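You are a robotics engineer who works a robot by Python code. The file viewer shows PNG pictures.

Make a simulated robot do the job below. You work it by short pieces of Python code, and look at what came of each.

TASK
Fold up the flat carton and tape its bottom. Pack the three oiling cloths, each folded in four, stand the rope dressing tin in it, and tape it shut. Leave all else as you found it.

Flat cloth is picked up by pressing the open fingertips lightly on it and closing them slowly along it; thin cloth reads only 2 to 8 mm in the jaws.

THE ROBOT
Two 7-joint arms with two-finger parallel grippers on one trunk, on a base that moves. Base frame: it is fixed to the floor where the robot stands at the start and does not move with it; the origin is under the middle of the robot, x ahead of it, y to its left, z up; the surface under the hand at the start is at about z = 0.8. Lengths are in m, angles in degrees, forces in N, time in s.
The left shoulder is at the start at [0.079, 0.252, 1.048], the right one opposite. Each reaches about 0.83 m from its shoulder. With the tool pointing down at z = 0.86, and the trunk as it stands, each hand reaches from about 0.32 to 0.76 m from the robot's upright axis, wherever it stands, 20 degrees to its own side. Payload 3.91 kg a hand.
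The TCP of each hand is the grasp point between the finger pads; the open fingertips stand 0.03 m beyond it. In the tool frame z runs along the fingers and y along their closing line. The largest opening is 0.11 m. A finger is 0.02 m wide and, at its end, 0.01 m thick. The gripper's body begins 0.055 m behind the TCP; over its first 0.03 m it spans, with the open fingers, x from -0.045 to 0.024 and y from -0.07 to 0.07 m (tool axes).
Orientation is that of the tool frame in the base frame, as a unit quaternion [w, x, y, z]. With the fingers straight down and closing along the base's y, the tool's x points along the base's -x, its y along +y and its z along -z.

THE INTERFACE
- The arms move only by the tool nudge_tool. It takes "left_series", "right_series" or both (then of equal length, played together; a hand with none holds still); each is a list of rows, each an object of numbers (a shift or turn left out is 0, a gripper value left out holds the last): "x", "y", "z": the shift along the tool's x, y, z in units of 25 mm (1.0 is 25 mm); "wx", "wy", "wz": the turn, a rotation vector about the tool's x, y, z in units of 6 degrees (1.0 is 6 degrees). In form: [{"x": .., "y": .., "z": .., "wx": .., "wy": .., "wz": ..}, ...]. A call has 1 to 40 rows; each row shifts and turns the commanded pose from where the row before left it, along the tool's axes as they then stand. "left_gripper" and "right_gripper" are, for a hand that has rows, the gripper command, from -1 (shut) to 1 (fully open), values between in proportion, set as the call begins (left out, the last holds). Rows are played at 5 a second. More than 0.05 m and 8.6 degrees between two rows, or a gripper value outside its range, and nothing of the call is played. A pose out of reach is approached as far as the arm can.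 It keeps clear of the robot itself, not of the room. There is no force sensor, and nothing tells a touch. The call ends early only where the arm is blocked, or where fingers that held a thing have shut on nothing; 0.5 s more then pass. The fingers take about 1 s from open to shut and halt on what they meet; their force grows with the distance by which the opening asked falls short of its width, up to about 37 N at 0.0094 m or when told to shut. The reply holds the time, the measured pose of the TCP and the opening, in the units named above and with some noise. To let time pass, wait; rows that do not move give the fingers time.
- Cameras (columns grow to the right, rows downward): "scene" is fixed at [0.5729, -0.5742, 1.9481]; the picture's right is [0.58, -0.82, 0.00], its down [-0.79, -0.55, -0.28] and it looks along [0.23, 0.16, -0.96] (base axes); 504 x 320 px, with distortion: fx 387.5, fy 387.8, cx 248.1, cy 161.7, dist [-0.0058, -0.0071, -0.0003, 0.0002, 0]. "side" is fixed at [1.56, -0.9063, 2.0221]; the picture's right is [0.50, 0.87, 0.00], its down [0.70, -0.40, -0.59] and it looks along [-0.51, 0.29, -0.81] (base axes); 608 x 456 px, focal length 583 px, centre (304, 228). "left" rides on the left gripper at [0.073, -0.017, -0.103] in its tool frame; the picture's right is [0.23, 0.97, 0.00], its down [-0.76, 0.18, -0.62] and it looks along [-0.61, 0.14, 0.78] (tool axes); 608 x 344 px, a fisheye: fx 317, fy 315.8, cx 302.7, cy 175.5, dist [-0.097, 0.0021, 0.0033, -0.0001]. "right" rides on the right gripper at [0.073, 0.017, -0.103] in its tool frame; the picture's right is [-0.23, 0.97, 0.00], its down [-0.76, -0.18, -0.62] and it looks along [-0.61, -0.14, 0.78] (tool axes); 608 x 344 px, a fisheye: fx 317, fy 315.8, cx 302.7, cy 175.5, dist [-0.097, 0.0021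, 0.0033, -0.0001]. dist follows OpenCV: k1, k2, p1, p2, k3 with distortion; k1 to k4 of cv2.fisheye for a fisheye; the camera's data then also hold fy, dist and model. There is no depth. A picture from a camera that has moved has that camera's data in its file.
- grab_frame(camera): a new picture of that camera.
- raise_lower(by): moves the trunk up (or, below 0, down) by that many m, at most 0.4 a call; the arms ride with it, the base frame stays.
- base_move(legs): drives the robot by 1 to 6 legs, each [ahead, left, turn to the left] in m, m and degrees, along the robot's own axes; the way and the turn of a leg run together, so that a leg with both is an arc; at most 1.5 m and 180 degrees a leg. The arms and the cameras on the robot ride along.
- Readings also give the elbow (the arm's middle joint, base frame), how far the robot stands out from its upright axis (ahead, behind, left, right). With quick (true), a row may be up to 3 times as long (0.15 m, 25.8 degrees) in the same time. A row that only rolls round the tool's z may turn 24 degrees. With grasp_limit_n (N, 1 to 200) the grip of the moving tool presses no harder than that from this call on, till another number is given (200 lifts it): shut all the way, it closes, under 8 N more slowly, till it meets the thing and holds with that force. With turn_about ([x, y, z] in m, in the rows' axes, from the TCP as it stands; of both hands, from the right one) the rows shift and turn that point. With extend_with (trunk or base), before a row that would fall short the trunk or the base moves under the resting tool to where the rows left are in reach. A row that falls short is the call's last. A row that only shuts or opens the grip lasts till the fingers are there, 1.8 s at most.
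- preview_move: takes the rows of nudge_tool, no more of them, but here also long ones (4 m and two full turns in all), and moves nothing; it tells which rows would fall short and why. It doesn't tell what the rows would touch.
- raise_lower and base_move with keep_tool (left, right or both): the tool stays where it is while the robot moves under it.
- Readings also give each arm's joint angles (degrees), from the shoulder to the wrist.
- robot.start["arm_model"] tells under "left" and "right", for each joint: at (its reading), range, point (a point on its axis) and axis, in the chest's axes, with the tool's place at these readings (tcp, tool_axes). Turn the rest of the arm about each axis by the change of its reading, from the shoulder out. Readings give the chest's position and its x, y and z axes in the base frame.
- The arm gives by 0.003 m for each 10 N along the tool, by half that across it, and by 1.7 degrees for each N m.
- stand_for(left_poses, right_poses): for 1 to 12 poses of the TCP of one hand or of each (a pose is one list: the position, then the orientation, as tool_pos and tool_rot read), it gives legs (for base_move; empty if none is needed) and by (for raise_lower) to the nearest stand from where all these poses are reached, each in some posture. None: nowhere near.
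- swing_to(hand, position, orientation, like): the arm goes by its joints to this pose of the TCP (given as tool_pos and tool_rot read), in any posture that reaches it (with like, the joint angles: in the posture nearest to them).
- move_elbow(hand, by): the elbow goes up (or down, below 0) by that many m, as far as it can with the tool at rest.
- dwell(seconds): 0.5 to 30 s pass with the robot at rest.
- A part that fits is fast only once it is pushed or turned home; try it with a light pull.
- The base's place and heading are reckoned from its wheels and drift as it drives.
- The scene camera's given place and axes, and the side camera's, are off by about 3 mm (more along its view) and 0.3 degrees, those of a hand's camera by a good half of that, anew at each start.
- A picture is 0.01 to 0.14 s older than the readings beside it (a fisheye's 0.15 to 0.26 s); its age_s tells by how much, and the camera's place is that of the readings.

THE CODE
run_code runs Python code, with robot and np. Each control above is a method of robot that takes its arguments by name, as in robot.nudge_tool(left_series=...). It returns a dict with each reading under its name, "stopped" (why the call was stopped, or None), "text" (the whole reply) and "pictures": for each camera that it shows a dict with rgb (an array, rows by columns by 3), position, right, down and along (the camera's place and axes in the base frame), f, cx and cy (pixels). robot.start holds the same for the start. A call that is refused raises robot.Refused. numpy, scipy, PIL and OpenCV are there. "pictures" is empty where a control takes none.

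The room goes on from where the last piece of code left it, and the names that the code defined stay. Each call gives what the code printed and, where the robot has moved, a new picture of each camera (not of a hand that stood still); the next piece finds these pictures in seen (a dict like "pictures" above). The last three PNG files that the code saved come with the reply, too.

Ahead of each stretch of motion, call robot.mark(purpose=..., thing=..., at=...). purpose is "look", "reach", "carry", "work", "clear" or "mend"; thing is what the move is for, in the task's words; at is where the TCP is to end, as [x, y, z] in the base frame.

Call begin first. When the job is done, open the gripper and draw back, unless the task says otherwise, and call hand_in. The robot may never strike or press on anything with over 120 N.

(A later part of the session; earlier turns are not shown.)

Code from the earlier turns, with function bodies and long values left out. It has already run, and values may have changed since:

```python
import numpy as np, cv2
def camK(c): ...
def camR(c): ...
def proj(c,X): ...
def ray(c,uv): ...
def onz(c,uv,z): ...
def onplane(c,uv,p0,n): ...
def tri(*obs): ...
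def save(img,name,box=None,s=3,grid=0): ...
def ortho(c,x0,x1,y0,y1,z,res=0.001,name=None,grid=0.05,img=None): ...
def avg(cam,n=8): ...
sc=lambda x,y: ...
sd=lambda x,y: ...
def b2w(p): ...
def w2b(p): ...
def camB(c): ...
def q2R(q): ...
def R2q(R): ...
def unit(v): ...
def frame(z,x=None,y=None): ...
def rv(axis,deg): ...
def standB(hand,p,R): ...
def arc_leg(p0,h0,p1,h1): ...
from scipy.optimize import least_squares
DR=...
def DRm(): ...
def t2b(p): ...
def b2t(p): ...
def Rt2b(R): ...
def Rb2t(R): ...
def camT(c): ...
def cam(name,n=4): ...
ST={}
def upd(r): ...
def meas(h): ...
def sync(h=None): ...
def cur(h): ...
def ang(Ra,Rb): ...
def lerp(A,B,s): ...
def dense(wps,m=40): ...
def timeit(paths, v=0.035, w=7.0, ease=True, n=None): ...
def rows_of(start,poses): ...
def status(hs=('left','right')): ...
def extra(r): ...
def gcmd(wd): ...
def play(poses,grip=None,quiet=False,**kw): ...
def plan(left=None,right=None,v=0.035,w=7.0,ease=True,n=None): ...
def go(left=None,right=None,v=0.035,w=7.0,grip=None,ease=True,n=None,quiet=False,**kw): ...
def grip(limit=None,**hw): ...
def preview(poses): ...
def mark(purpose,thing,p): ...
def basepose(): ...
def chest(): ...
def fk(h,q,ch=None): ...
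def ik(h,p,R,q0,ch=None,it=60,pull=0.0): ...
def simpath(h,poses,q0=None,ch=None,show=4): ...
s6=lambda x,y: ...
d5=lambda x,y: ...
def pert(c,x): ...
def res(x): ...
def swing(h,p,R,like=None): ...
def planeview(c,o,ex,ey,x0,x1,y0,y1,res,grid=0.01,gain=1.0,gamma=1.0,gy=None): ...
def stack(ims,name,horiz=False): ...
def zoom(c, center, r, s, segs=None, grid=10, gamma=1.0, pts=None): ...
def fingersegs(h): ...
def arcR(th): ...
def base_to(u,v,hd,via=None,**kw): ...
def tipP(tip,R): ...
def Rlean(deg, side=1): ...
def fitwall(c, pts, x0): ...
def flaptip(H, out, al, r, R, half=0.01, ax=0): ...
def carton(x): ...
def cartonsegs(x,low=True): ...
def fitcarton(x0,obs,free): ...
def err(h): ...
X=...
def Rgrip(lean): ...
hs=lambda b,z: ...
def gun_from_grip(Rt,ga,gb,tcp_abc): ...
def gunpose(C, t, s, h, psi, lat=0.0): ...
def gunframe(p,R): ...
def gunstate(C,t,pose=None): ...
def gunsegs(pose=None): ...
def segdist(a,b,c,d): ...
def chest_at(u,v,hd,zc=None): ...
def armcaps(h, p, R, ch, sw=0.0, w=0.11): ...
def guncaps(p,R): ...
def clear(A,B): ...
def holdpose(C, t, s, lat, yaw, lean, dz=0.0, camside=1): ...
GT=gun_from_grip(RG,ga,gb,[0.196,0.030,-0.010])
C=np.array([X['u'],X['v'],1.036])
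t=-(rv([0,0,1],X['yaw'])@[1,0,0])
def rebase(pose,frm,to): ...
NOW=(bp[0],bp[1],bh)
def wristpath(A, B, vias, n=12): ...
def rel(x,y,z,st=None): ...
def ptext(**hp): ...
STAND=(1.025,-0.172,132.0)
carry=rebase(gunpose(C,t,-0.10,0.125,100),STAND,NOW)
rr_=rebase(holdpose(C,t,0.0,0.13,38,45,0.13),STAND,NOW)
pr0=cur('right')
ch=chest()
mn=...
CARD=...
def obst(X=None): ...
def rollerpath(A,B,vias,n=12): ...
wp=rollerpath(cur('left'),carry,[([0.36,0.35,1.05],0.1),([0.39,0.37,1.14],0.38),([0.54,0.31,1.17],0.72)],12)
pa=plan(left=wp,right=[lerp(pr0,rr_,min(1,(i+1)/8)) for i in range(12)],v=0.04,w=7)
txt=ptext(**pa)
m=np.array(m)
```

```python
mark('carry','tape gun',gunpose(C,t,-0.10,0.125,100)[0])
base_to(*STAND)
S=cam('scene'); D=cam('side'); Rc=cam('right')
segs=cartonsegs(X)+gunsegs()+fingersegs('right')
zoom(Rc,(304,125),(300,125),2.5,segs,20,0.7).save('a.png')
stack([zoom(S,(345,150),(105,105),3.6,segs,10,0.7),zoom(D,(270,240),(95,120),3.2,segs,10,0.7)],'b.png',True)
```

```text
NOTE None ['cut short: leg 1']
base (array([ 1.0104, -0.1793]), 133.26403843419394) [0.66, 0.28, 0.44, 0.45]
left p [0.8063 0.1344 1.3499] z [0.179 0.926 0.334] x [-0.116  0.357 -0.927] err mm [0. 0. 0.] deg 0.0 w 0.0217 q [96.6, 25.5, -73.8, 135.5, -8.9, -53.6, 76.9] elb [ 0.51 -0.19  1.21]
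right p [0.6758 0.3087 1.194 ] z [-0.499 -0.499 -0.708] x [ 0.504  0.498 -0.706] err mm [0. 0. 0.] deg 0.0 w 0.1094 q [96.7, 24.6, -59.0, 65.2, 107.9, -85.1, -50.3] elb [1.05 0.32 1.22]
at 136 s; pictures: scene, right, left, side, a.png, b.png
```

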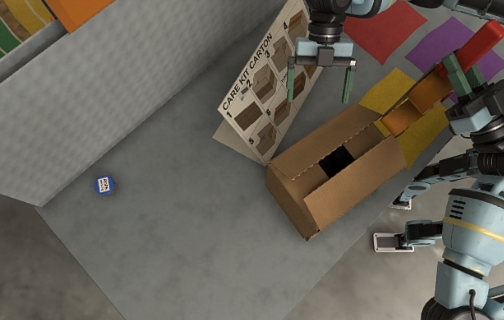

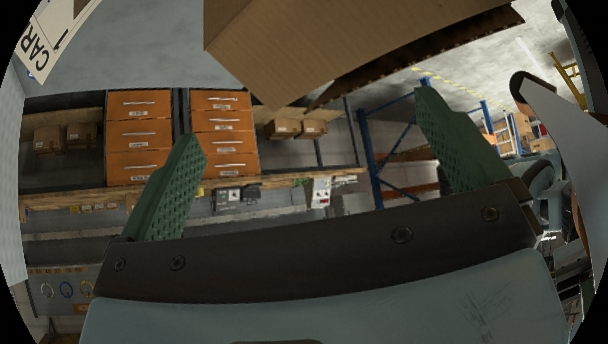

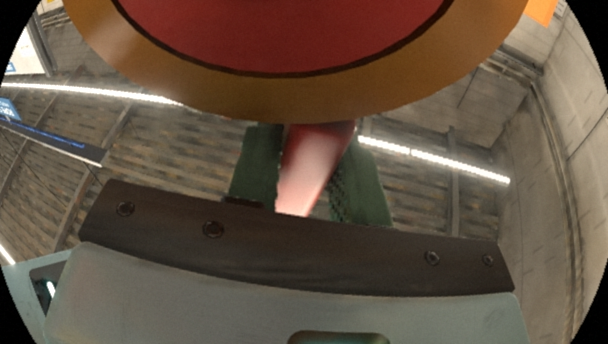

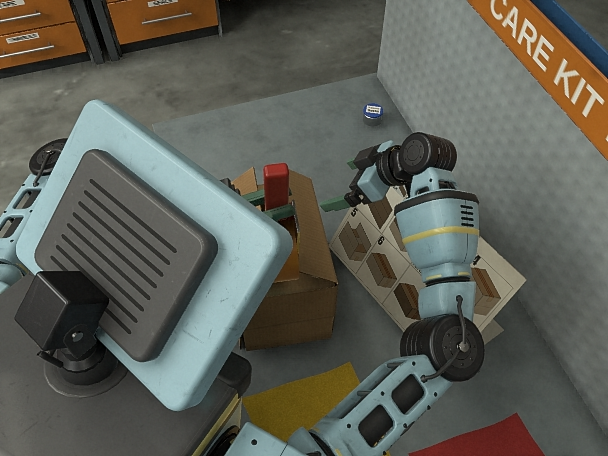

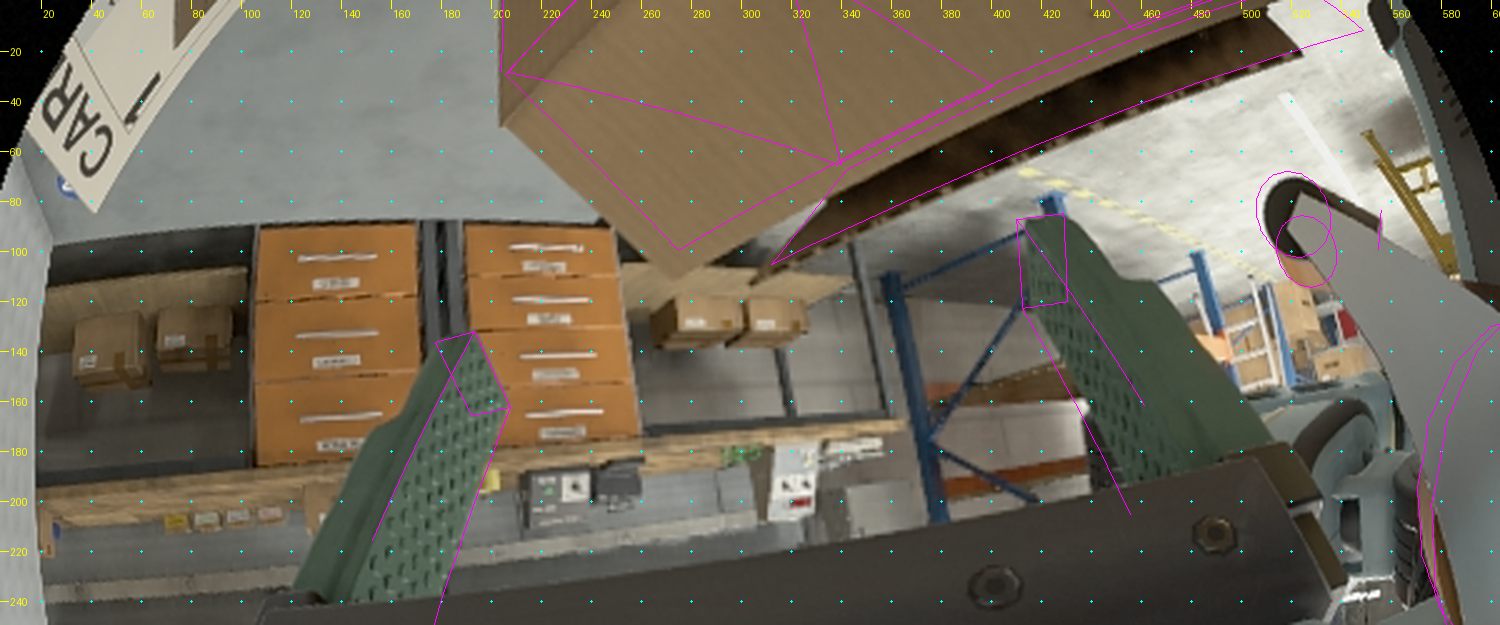

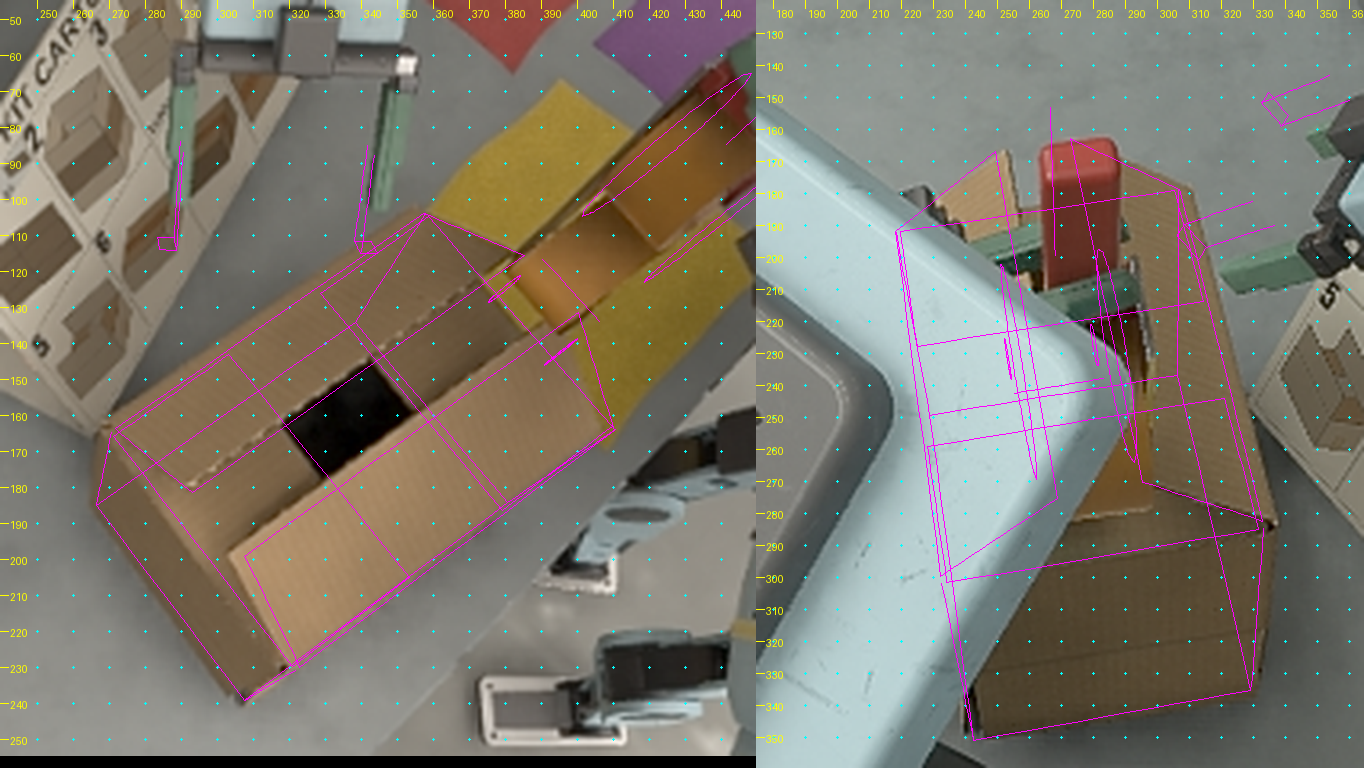

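```python
S=cam('scene',10); D=cam('side',10)
stack([zoom(S,(350,105),(85,45),8.5,None,10,0.7),zoom(D,(305,185),(85,45),8.5,None,10,0.7)],'a.png')
```

```text
at 136 s; pictures: a.png
```

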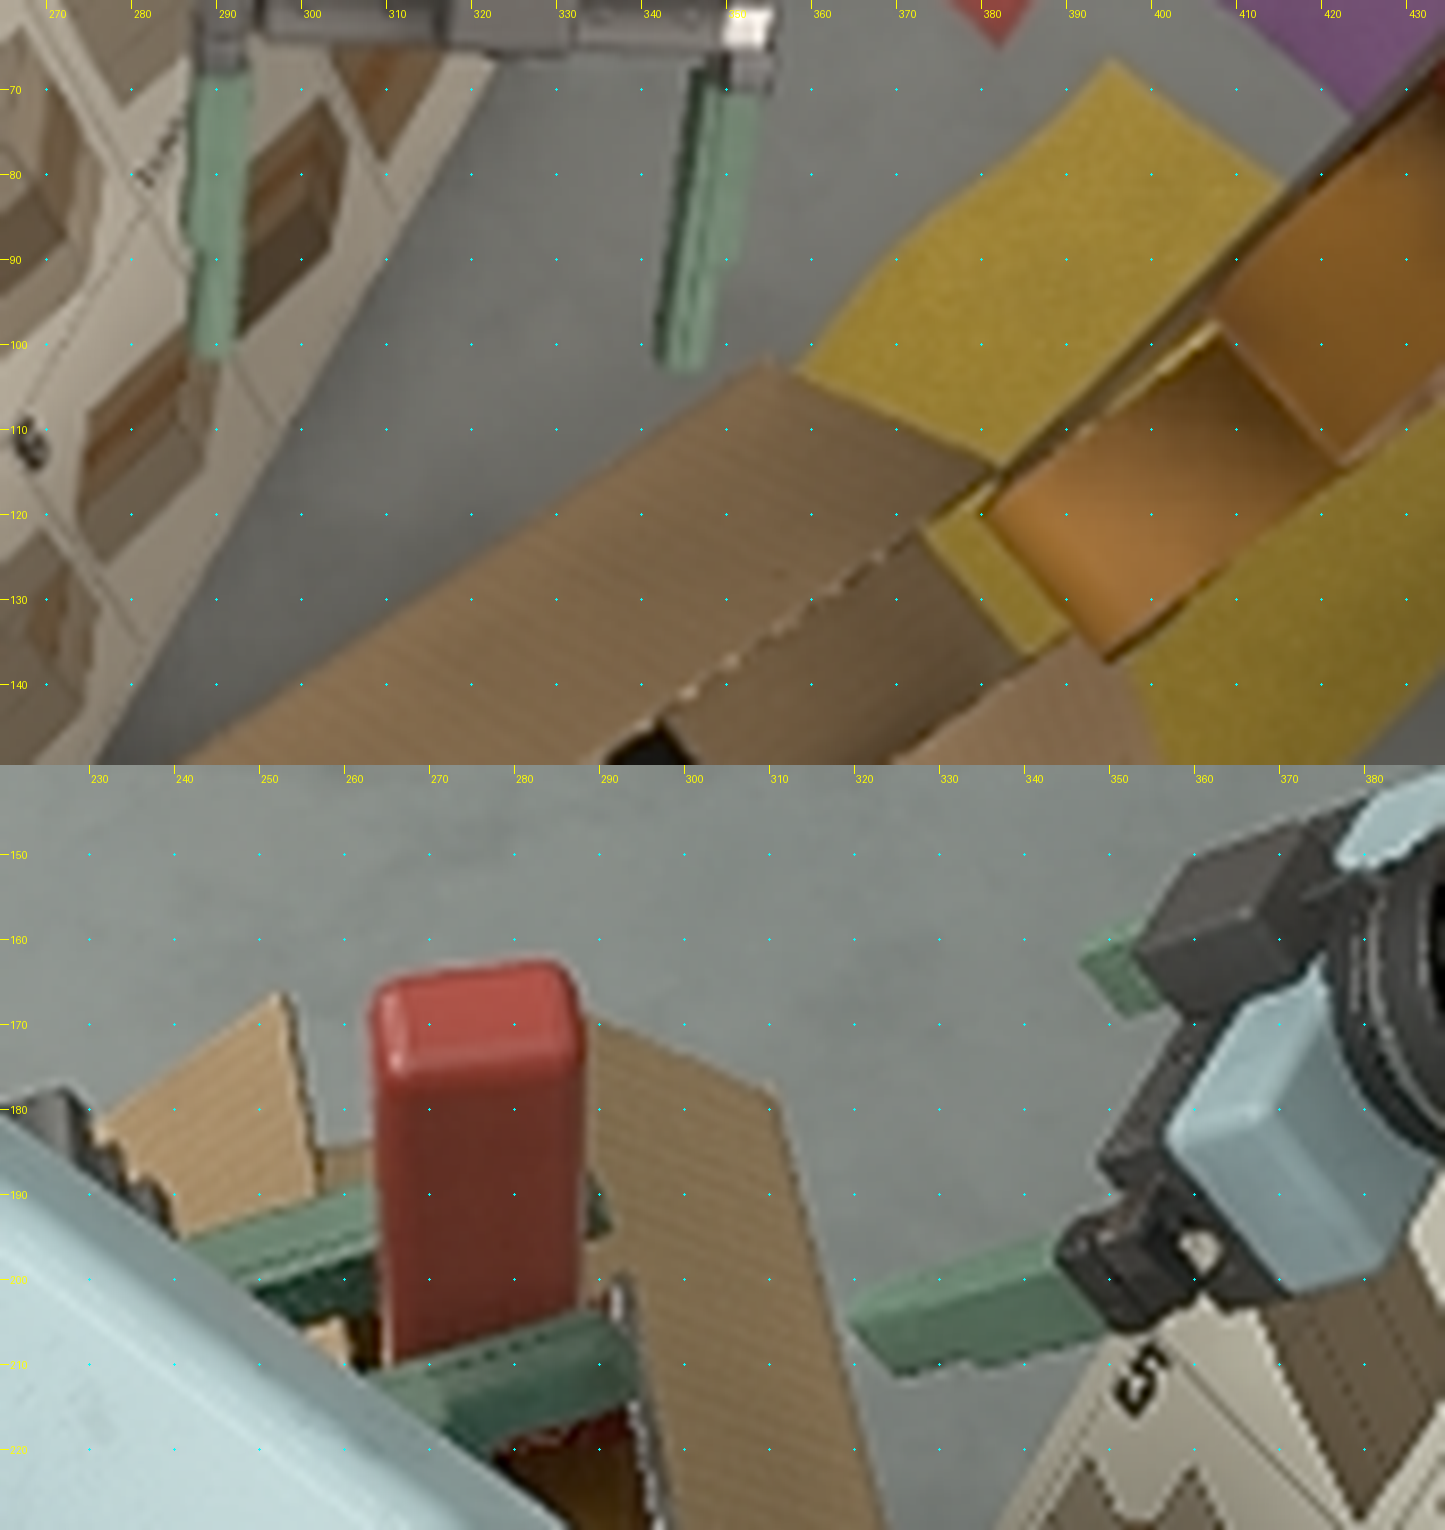

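```python
lib7=r'''
def joint(X0,free,cobs,robs=(),wobs=(),sig=0.7,setdrift=True):
    # cobs: [(cam, is_wrist, {carton point: uv})]; robs: [(fixed cam, point riding with the robot, uv)]; wobs: [(wrist cam, world point, uv)]
    b=np.array([*basepose()[0],0])
    def T(d): Q=rv([0,0,1],d[0]); return Q,b+np.array([d[1],d[2],0])-Q@b
    def mv(c,d):
        Q,o=T(d); c=dict(c); c['position']=Q@c['position']+o
        for k in('right','down','along'): c[k]=Q@c[k]
        return c
    cams=[]
    for c in [o[0] for o in list(cobs)+list(robs)+list(wobs)]:
        if not any(c is k for k in cams): cams.append(c)
    ix=lambda c:[i for i,k in enumerate(cams) if k is c][0]
    def f(p):
        d=p[:3]; e=p[3:3+6*len(cams)].reshape(-1,6); x=dict(X0 or {}); x.update(zip(free,p[3+6*len(cams):])); Q,o=T(d); out=[]
        cs=[pert(mv(c,d) if c.get('model')=='fisheye' else c,e[i]) for i,c in enumerate(cams)]
        sg=lambda c:sig*(2.5 if c.get('model')=='fisheye' else 1)
        if cobs:
            Pn=carton(x)
            for c,dd in cobs: out+=[(proj(cs[ix(c)],Pn[k])[0]-uv)/sg(c) for k,uv in dd.items()]
        for c,P3,uv in robs: out.append((proj(cs[ix(c)],Q@P3+o)[0]-uv)/sg(c))
        for c,P3,uv in wobs: out.append((proj(cs[ix(c)],P3)[0]-uv)/sg(c))
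        out.append((e/np.array([.002]*3+[.003]*3)).ravel()); out.append(d/np.array([2,.05,.05]))
        return np.concatenate(out)
    so=least_squares(f,np.concatenate([np.zeros(3+6*len(cams)),[X0[k] for k in free]]),x_scale='jac',loss='soft_l1')
    d=so.x[:3]; x=dict(X0 or {}); x.update(zip(free,map(float,so.x[3+6*len(cams):])))
    print('drift',d,{k:round(v,4) for k,v in x.items()}); print('res',so.fun[:-3-6*len(cams)].round(1)); print(so.x[3:3+6*len(cams)].reshape(-1,6))
    if setdrift:
        Q,o=T(d); DR['yaw']+=d[0]; DR['t']=Q@DR['t']+o
    return x
def toolpt(h,*q):
    p,R=meas(h); return p+R@np.array(q,float)
'''
open('lib7.py','w').write(lib7); exec(lib7)
CL,CW=0.283,0.204
for s in(-1,1): print(s,proj(S,toolpt('right',-0.01,s*0.059,0.03)),proj(D,toolpt('right',-0.01,s*0.059,0.03)))
o,G=gunframe(*meas('left'))
X=joint(X,['u','v','yaw','skew','zt','aN','aF'],
 [(S,dict(hFL=(267,163),tFL=(289,179),tNL=(303,198),hNL=(318.5,230),hFR=(355,101.5),tFR=(382,114.5),bLN=(306,240),bLF=(264.5,186))),
  (D,dict(tNL=(252.5,166),hFL=(310.5,178),hFR=(335,283),tFR=(295,270),bRF=(330,337),dRF=(332,316))),
  (Rc,dict(hFL=(204,50),tFL=(274,111),tNL=(304,113),tNR=(524,22)))],
 [(S,toolpt('right',-0.01,-0.059,0.03),(289.7,102)),(S,toolpt('right',-0.01,0.059,0.03),(344.8,103)),
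  (D,toolpt('right',-0.01,0.061,0.03),(319.3,205)),(D,toolpt('right',0.01,0.061,0.03),(325,211.5)),(D,toolpt('right',-0.01,-0.055,0.03),(346.3,162.5)),(D,toolpt('right',0.01,-0.055,0.03),(352,169)),
  (D,o+G@[0.295,0.03,0],(275.5,168.5))],
 [(Rc,CARD['tl'],(41,84))])
Rc=cam('right'); print(basepose())
segs=cartonsegs(X)+gunsegs()+fingersegs('right')
zoom(Rc,(304,125),(300,125),2.5,segs,20,0.7).save('a.png')
stack([zoom(S,(345,150),(105,105),3.6,segs,10,0.7),zoom(D,(270,240),(95,120),3.2,segs,10,0.7)],'b.png',True)
```

```text
-1 [[286.5355 113.9569]] [[333.4907 150.2455]]
1 [[341.7514 114.9891]] [[307.4587 191.1607]]
drift [-2.3223  0.0156 -0.0026] {'u': 0.6706, 'v': 0.1808, 'yaw': -9.5391, 'skew': -0.2788, 'zt': 1.0336, 'aR': 90, 'aL': 90, 'aN': 51.5925, 'aF': 49.1088}
res [ 0.9 -1.3 -0.1  2.  -0.6  0.6  1.3  0.8 -0.2  1.3  0.9  0.1 -2.1 -0.2 -2.1 -3.  -0.1  0.4 -0.2 -0.2 -0.9  0.7  1.2  1.6  0.6 -0.9  0.2 -0.4  0.4  0.1 -2.2
  0.9  0.   0.5  1.4 -0.5  0.9 -2.5  0.  -0.5 -1.5 -1.7 -0.2 -0.2 -0.5  0.7  0.   2.1  1.3 -2.9  0.  -0.6]
[[ 0.0016 -0.001   0.0016  0.0012 -0.0032 -0.0135]
 [-0.0008  0.0008  0.0001 -0.0007 -0.0003  0.0013]
 [ 0.001   0.0006  0.001  -0.001   0.0003 -0.0001]]
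(array([ 1.026, -0.182]), np.float64(130.9417651253403))
at 136 s; pictures: a.png, b.png
```

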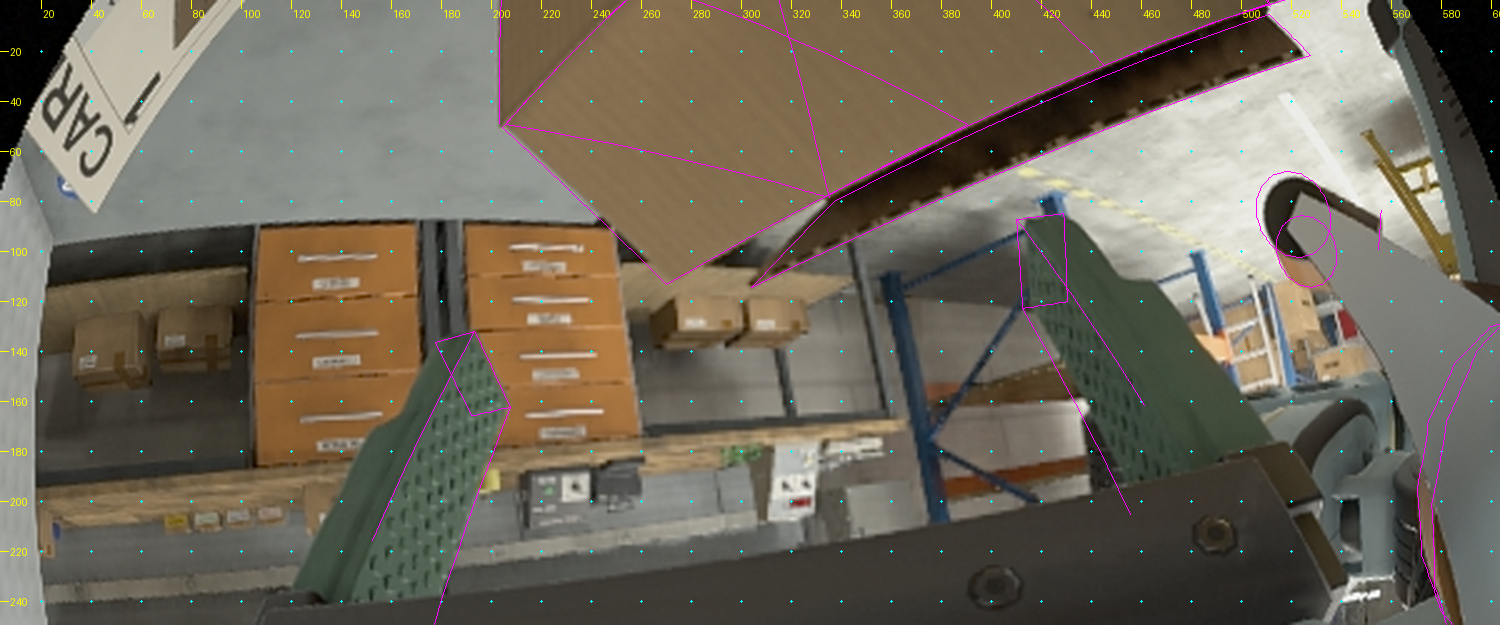

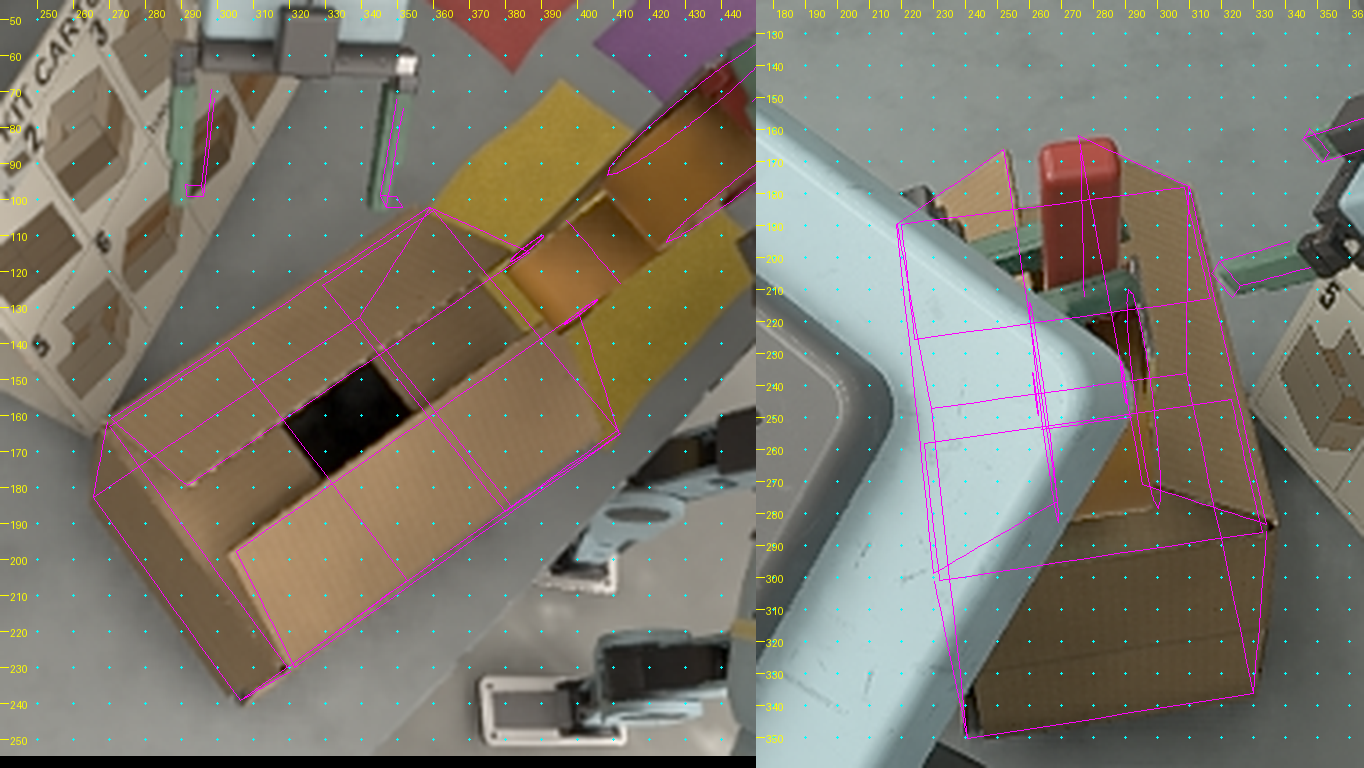

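```python
C=np.array([X['u'],X['v'],1.038]); t=-(rv([0,0,1],X['yaw'])@[1,0,0]); print(gunstate(C,t))
H1=lambda dz:holdpose(C,t,0.035,-0.007,38,45,dz)
pa=plan(left=[gunpose(C,t,-0.18,0.085,108),gunpose(C,t,-0.185,0.02,118),gunpose(C,t,-0.175,-0.055,125)],right=[holdpose(C,t,0.02,0.06,38,45,0.115),H1(0.095),H1(0.07)],v=0.025)
txt=ptext(**pa); print(txt); ch=chest(); m=[]
for i in range(len(pa['left'])):
    P_=pa['left'][i]; A,_,_=armcaps('right',*pa['right'][i],ch,0); B,d,_=armcaps('left',*P_,ch,0,0.022)
    m.append((clear(A,B+guncaps(*P_)),clear(obst(X),B[3:]+guncaps(*P_)),clear(obst(),A),d))
print(np.array(m).min(0))
if 'every row' in txt:
    mark('reach','carton bottom seam',pa['left'][-1][0]); play(pa)
    S=cam('scene'); D=cam('side'); Rc=cam('right')
    segs=cartonsegs(X)+gunsegs()+fingersegs('right')
    zoom(Rc,(304,125),(300,125),2.5,segs,20,0.7).save('a.png')
```

```text
(array([-0.1056,  0.1239, -0.0038]), np.float64(99.86391890298155), np.float64(-0.20250778443633885), np.float64(-0.16027102107046104))
every row is in reach
[0.0318 0.0213 0.1846 0.2886]
left p [0.9774 0.1189 1.1261] z [0.35  0.895 0.278] x [-0.476  0.425 -0.77 ] err mm [ 0.7 -0.4 -0.2] deg 0.1 w 0.0217 q [82.4, 6.6, -110.4, 127.9, -49.6, -66.4, 65.5] elb [ 0.61 -0.1   1.11]
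right p [0.6502 0.1939 1.1372] z [-0.517 -0.476 -0.711] x [ 0.526  0.479 -0.703] err mm [-0.4 -0.1  0.9] deg 0.4 w 0.1094 q [90.8, 17.1, -64.5, 78.4, 99.2, -71.6, -35.5] elb [1.04 0.29 1.18]
at 139 s; pictures: scene, right, left, side, a.png
```

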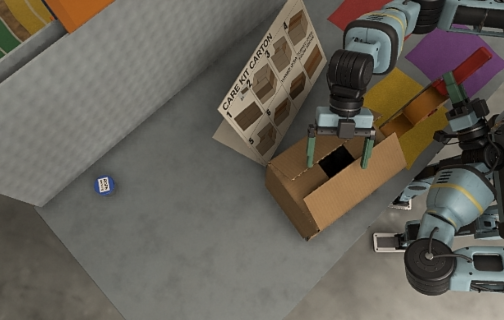

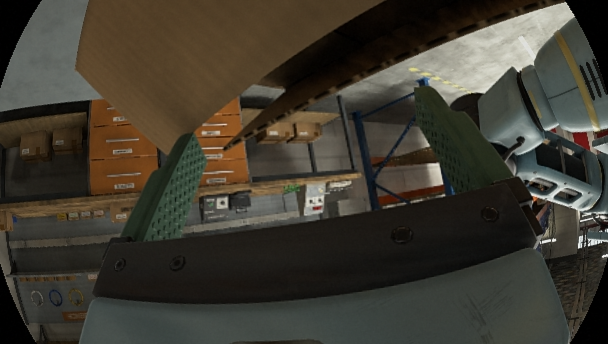

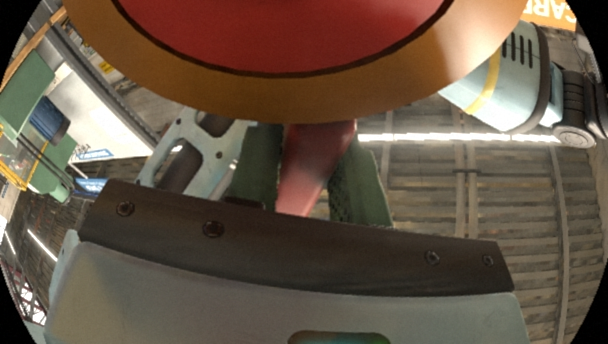

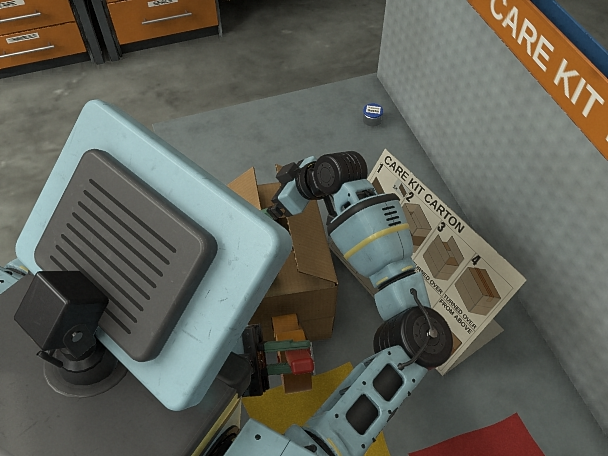

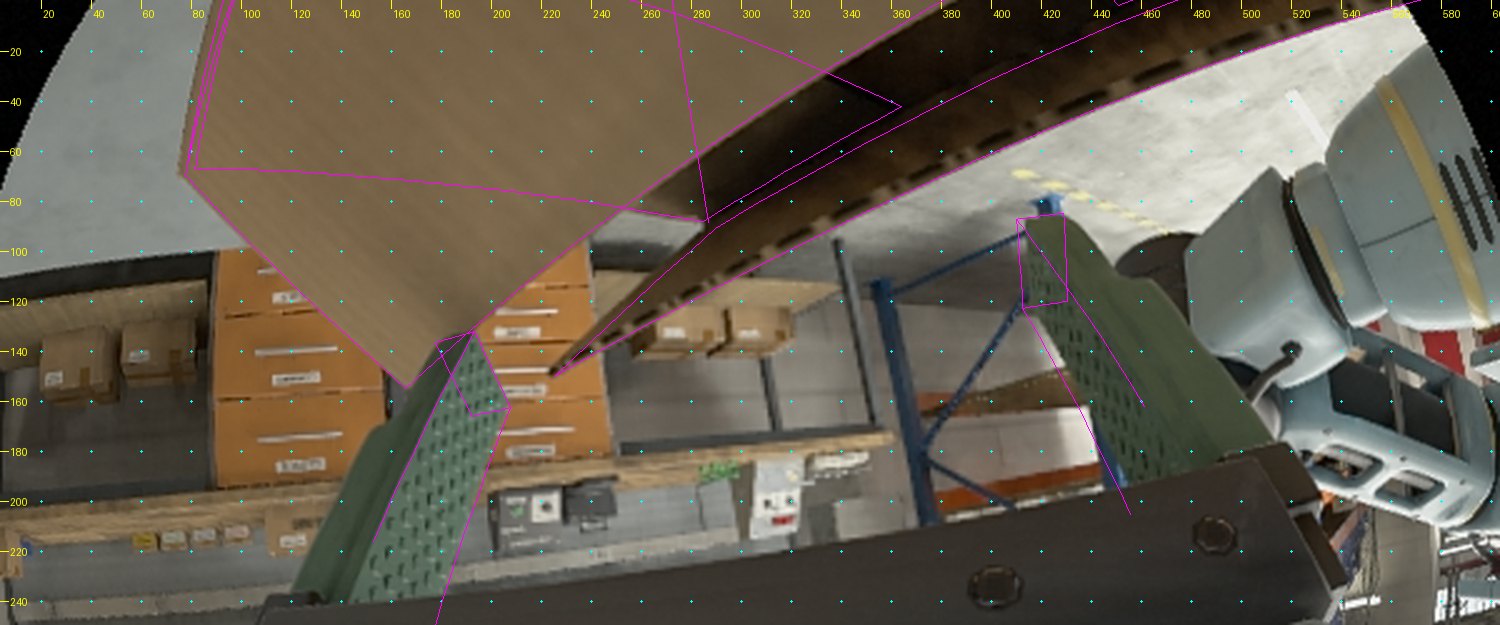

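```python
mark('work','long bottom flaps',H1(-0.003)[0])
go(right=[H1(-0.003)],v=0.012); status(['left'])
S=cam('scene'); D=cam('side'); Rc=cam('right')
X.update(aN=90,aF=90)
segs=cartonsegs(X)+gunsegs()
zoom(Rc,(304,125),(300,125),2.5,segs,20,0.7).save('a.png')
stack([zoom(S,(345,160),(95,90),4,segs,10,0.7),zoom(D,(290,310),(60,60),6,segs,10,0.7)],'b.png',True)
```

```text
right p [0.6506 0.1926 1.068 ] z [-0.524 -0.484 -0.7  ] x [ 0.514  0.476 -0.714] err mm [ 0.1 -1.4  4.7] deg 0.6 w 0.1094 q [84.5, 18.0, -67.1, 78.6, 97.1, -66.1, -40.1] elb [1.05 0.29 1.15]
left p [0.9771 0.1185 1.1262] z [0.348 0.895 0.279] x [-0.477  0.426 -0.769] err mm [ 0.5 -0.7 -0.1] deg 0.2 w 0.0217 q [82.5, 6.7, -110.4, 127.9, -49.7, -66.3, 65.4] elb [ 0.61 -0.1   1.11]
at 141 s; pictures: scene, right, side, a.png, b.png
```

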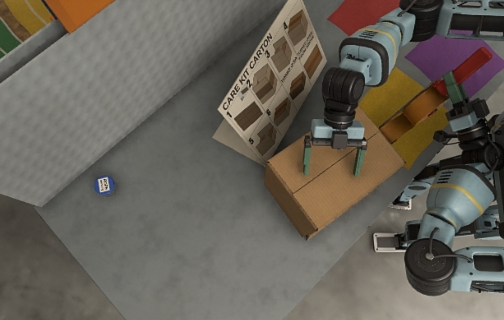

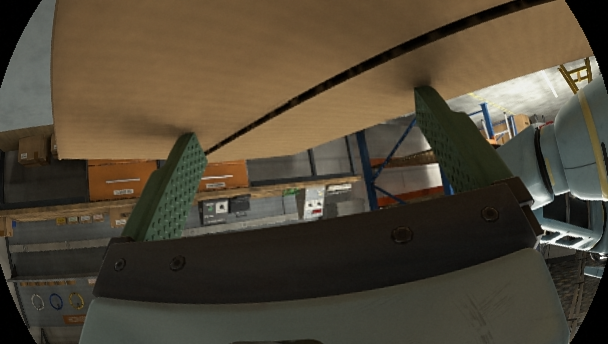

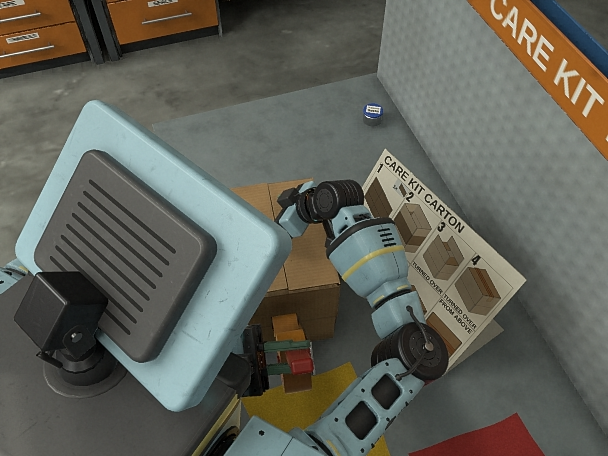

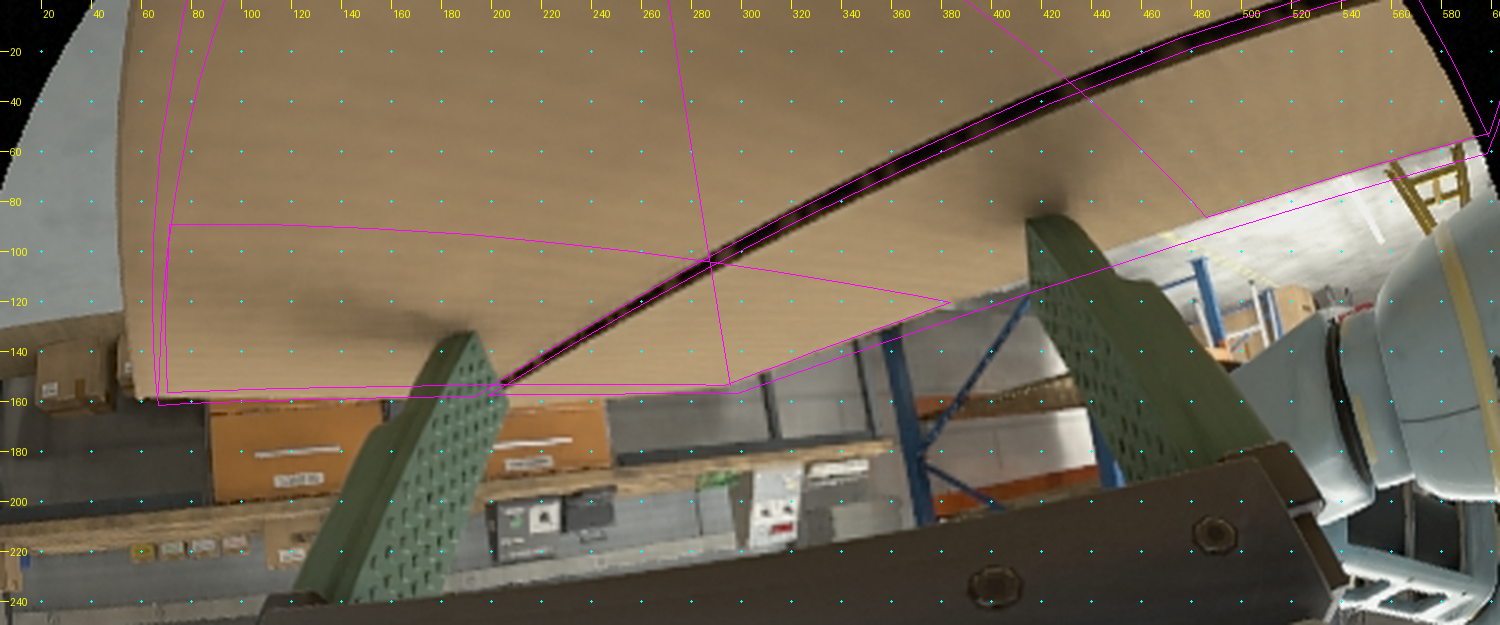

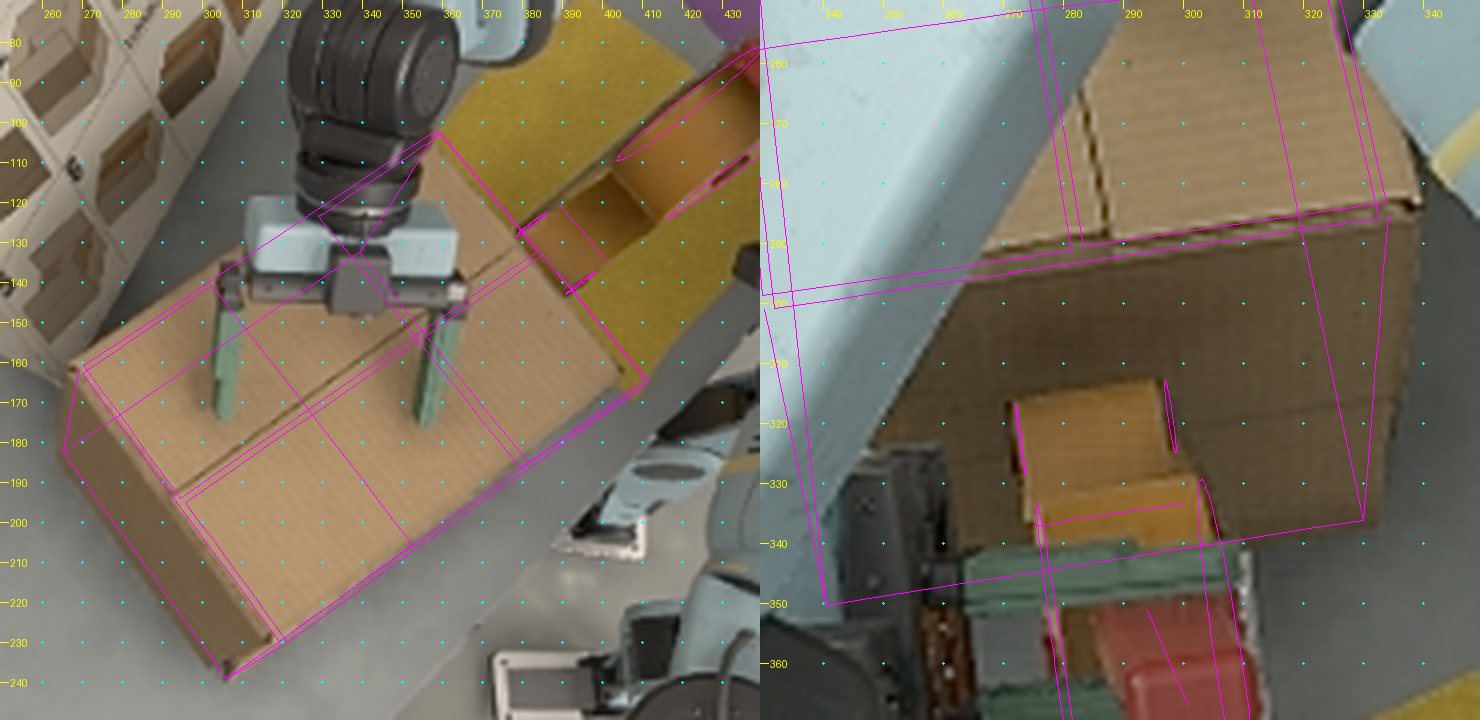

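```python
X=joint(X,['u','v','yaw','zt'],
 [(S,dict(hFL=(267.5,161),tFL=(291.7,192),hNL=(316.5,228),hNR=(405,162))),
  (D,dict(tFR=(288,289),hFR=(337.5,283.5),dRF=(335,315))),
  (Rc,dict(hFL=(57,158),tFL=(200,154),hNL=(295,155)))],
 [(D,gunframe(*meas('left'))[0]+gunframe(*meas('left'))[1]@[0,0,0],proj(D,gunframe(*meas('left'))[0])[0]+[-0.7,0]),
  (S,toolpt('right',-0.01,-0.059,0.03),(305,174)),(S,toolpt('right',-0.01,0.059,0.03),(355.5,176))],setdrift=False)
C=np.array([X['u'],X['v'],1.038]); t=-(rv([0,0,1],X['yaw'])@[1,0,0]); print(gunstate(C,t))
print(onz(D,(287.3,289),1.038),C-0.1385*t)
```

```text
drift [ 0.1525 -0.0024  0.0032] {'u': 0.6692, 'v': 0.1904, 'yaw': -8.7316, 'skew': -0.2788, 'zt': 1.0305, 'aR': 90, 'aL': 90, 'aN': 90, 'aF': 90}
res [-2.1 -1.6 -1.7  0.7  1.5 -0.2  1.6  0.3 -0.6  2.3  0.3 -1.   0.2  0.1  1.5  0.1 -7.4  0.2  0.2 -0.7  0.2 -0.6  0.9 -0.3 -0.4  0.5]
[[ 0.0003 -0.0006  0.001  -0.0013 -0.0015 -0.0011]
 [-0.0003  0.0006  0.0004  0.0024  0.0011 -0.0003]
 [-0.0008  0.0002 -0.0007  0.0004 -0.0003  0.    ]]
(array([-0.1781, -0.0549, -0.0127]), np.float64(125.1042123500943), np.float64(-0.023066495639754662), np.float64(-0.695077120781815))
[0.8064 0.1681 1.038 ] [0.8061 0.1694 1.038 ]
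at 141 s; pictures: none, as the robot has not moved
```

```python
C=np.array([0.671,0.187,1.038]); t=-(rv([0,0,1],-8.9)@[1,0,0])
def gs():
    m=gunstate(C,t); c=gunstate(C,t,cur('left')); print('gun s,h,lat',m[0],'psi %.1f'%m[1],'| err mm',((m[0]-c[0])*1000).round(1),'dpsi %.2f'%(m[1]-c[1]),'roll %.1f yaw %.1f'%(m[2],m[3]),'w',ST['left_width'],'| right err',err('right').round(1))
pR,RR_=cur('right')
mark('work','tape on carton bottom',gunpose(C,t,-0.151,-0.055,125)[0])
go(left=[gunpose(C,t,-0.165,-0.055,125),gunpose(C,t,-0.151,-0.055,125)],right=[(pR-[0,0,0.003],RR_)],v=0.006,quiet=True); gs()
S=cam('scene'); D=cam('side')
stack([zoom(S,(385,135),(45,45),8,None,10,0.7),zoom(D,(290,310),(50,45),8,None,10,0.7)],'b.png',True)
```

```text
gun s,h,lat [-0.1559 -0.0572  0.0001] psi 124.1 | err mm [-4.9 -2.2  0.1] dpsi -0.93 roll 0.1 yaw -0.2 w 0.0217 | right err [ 1.4 -0.3  5.9]
at 142 s; pictures: scene, left, side, b.png
```

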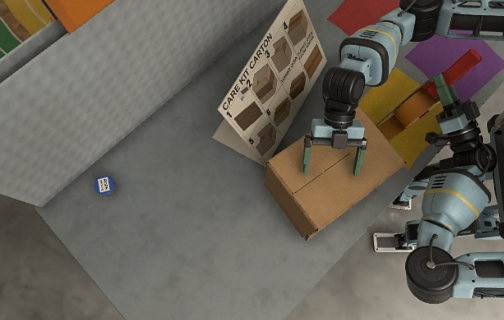

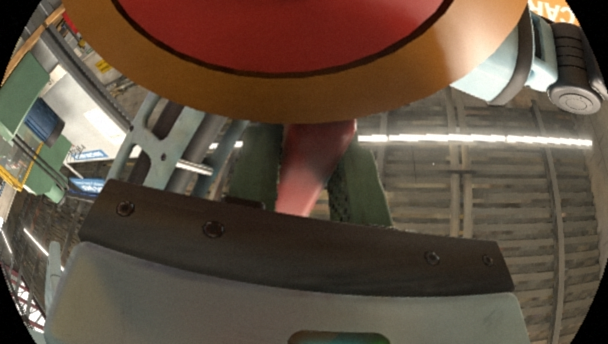

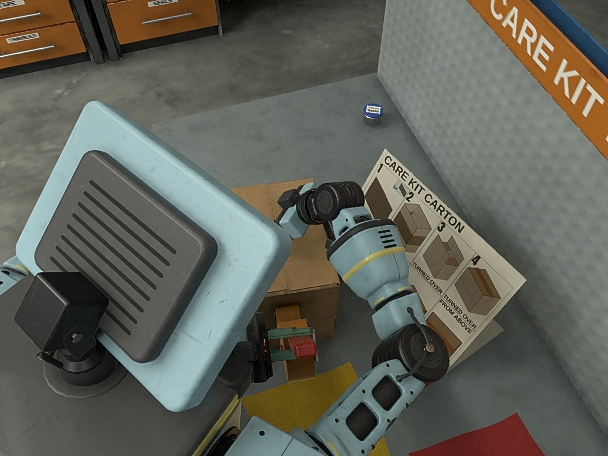

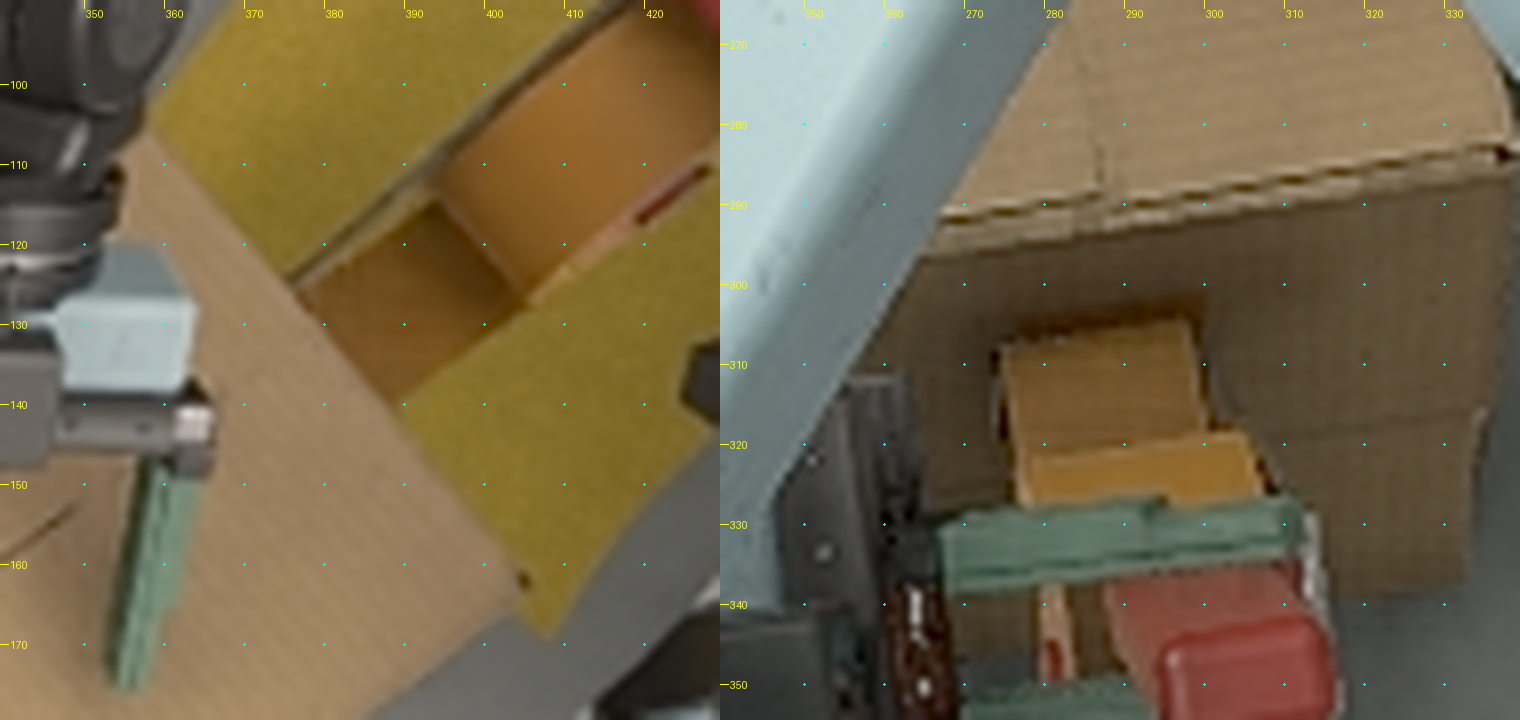

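```python
go(left=[gunpose(C,t,-0.151,-0.008,120)],v=0.007,quiet=True); gs()
S=cam('scene'); D=cam('side'); Lc=cam('left')
stack([zoom(S,(385,135),(45,45),8,None,10,0.7),zoom(D,(290,310),(50,45),8,None,10,0.7)],'b.png',True)
```

```text
gun s,h,lat [-0.1546 -0.0093  0.0001] psi 119.4 | err mm [-3.6 -1.3  0.1] dpsi -0.57 roll 0.2 yaw -0.0 w 0.0217 | right err [ 1.2 -0.2  6. ]
at 145 s; pictures: scene, left, side, b.png
```

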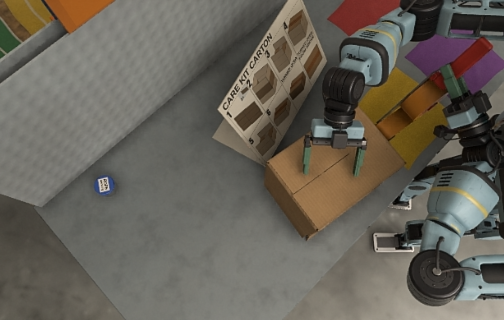

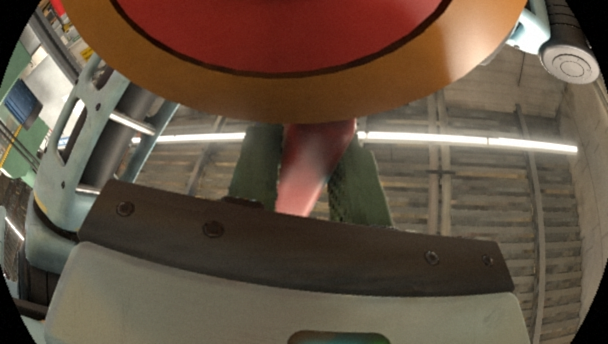

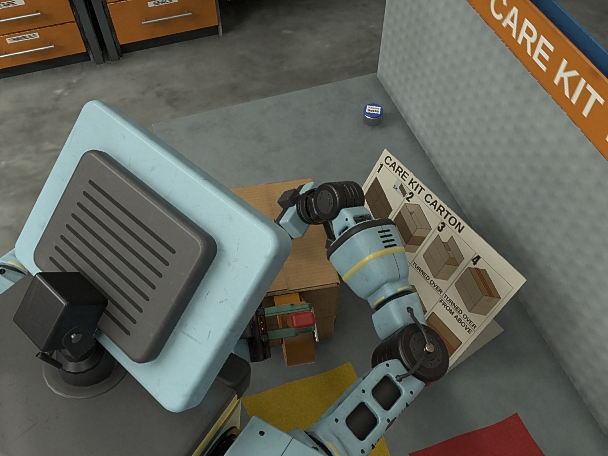

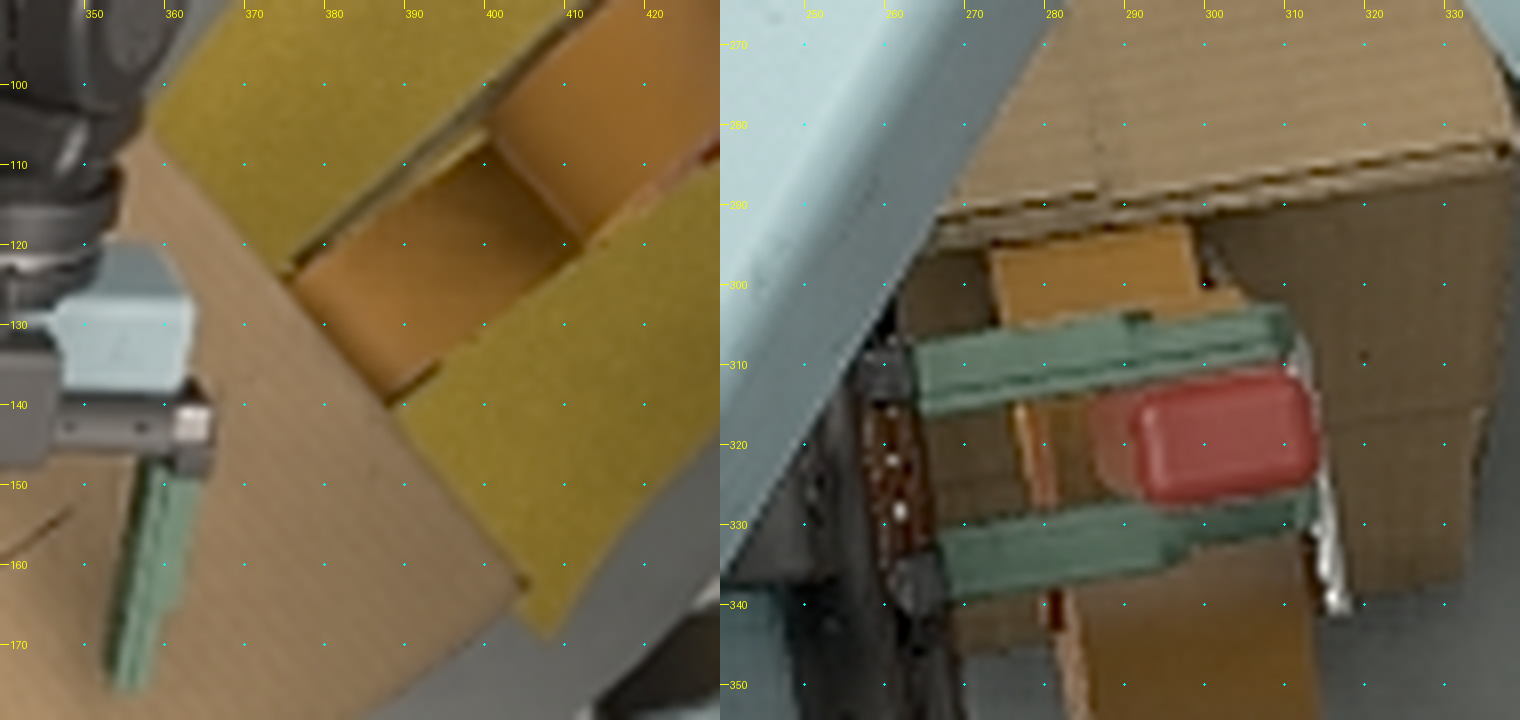

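```python
go(left=[gunpose(C,t,*g) for g in[(-0.151,0.002,118),(-0.148,0.008,115),(-0.142,0.012,111),(-0.128,0.012,104)]],v=0.012,w=3,quiet=True); gs()
S=cam('scene'); D=cam('side'); Rc=cam('right')
stack([zoom(S,(380,135),(45,45),8,None,10,0.7),zoom(D,(290,300),(50,45),8,None,10,0.7)],'b.png',True)
```

```text
gun s,h,lat [-0.1278  0.0125 -0.0003] psi 104.3 | err mm [ 0.2  0.5 -0.3] dpsi 0.31 roll 0.3 yaw 0.0 w 0.0217 | right err [0.5 0.3 6. ]
at 147 s; pictures: scene, left, side, b.png
```

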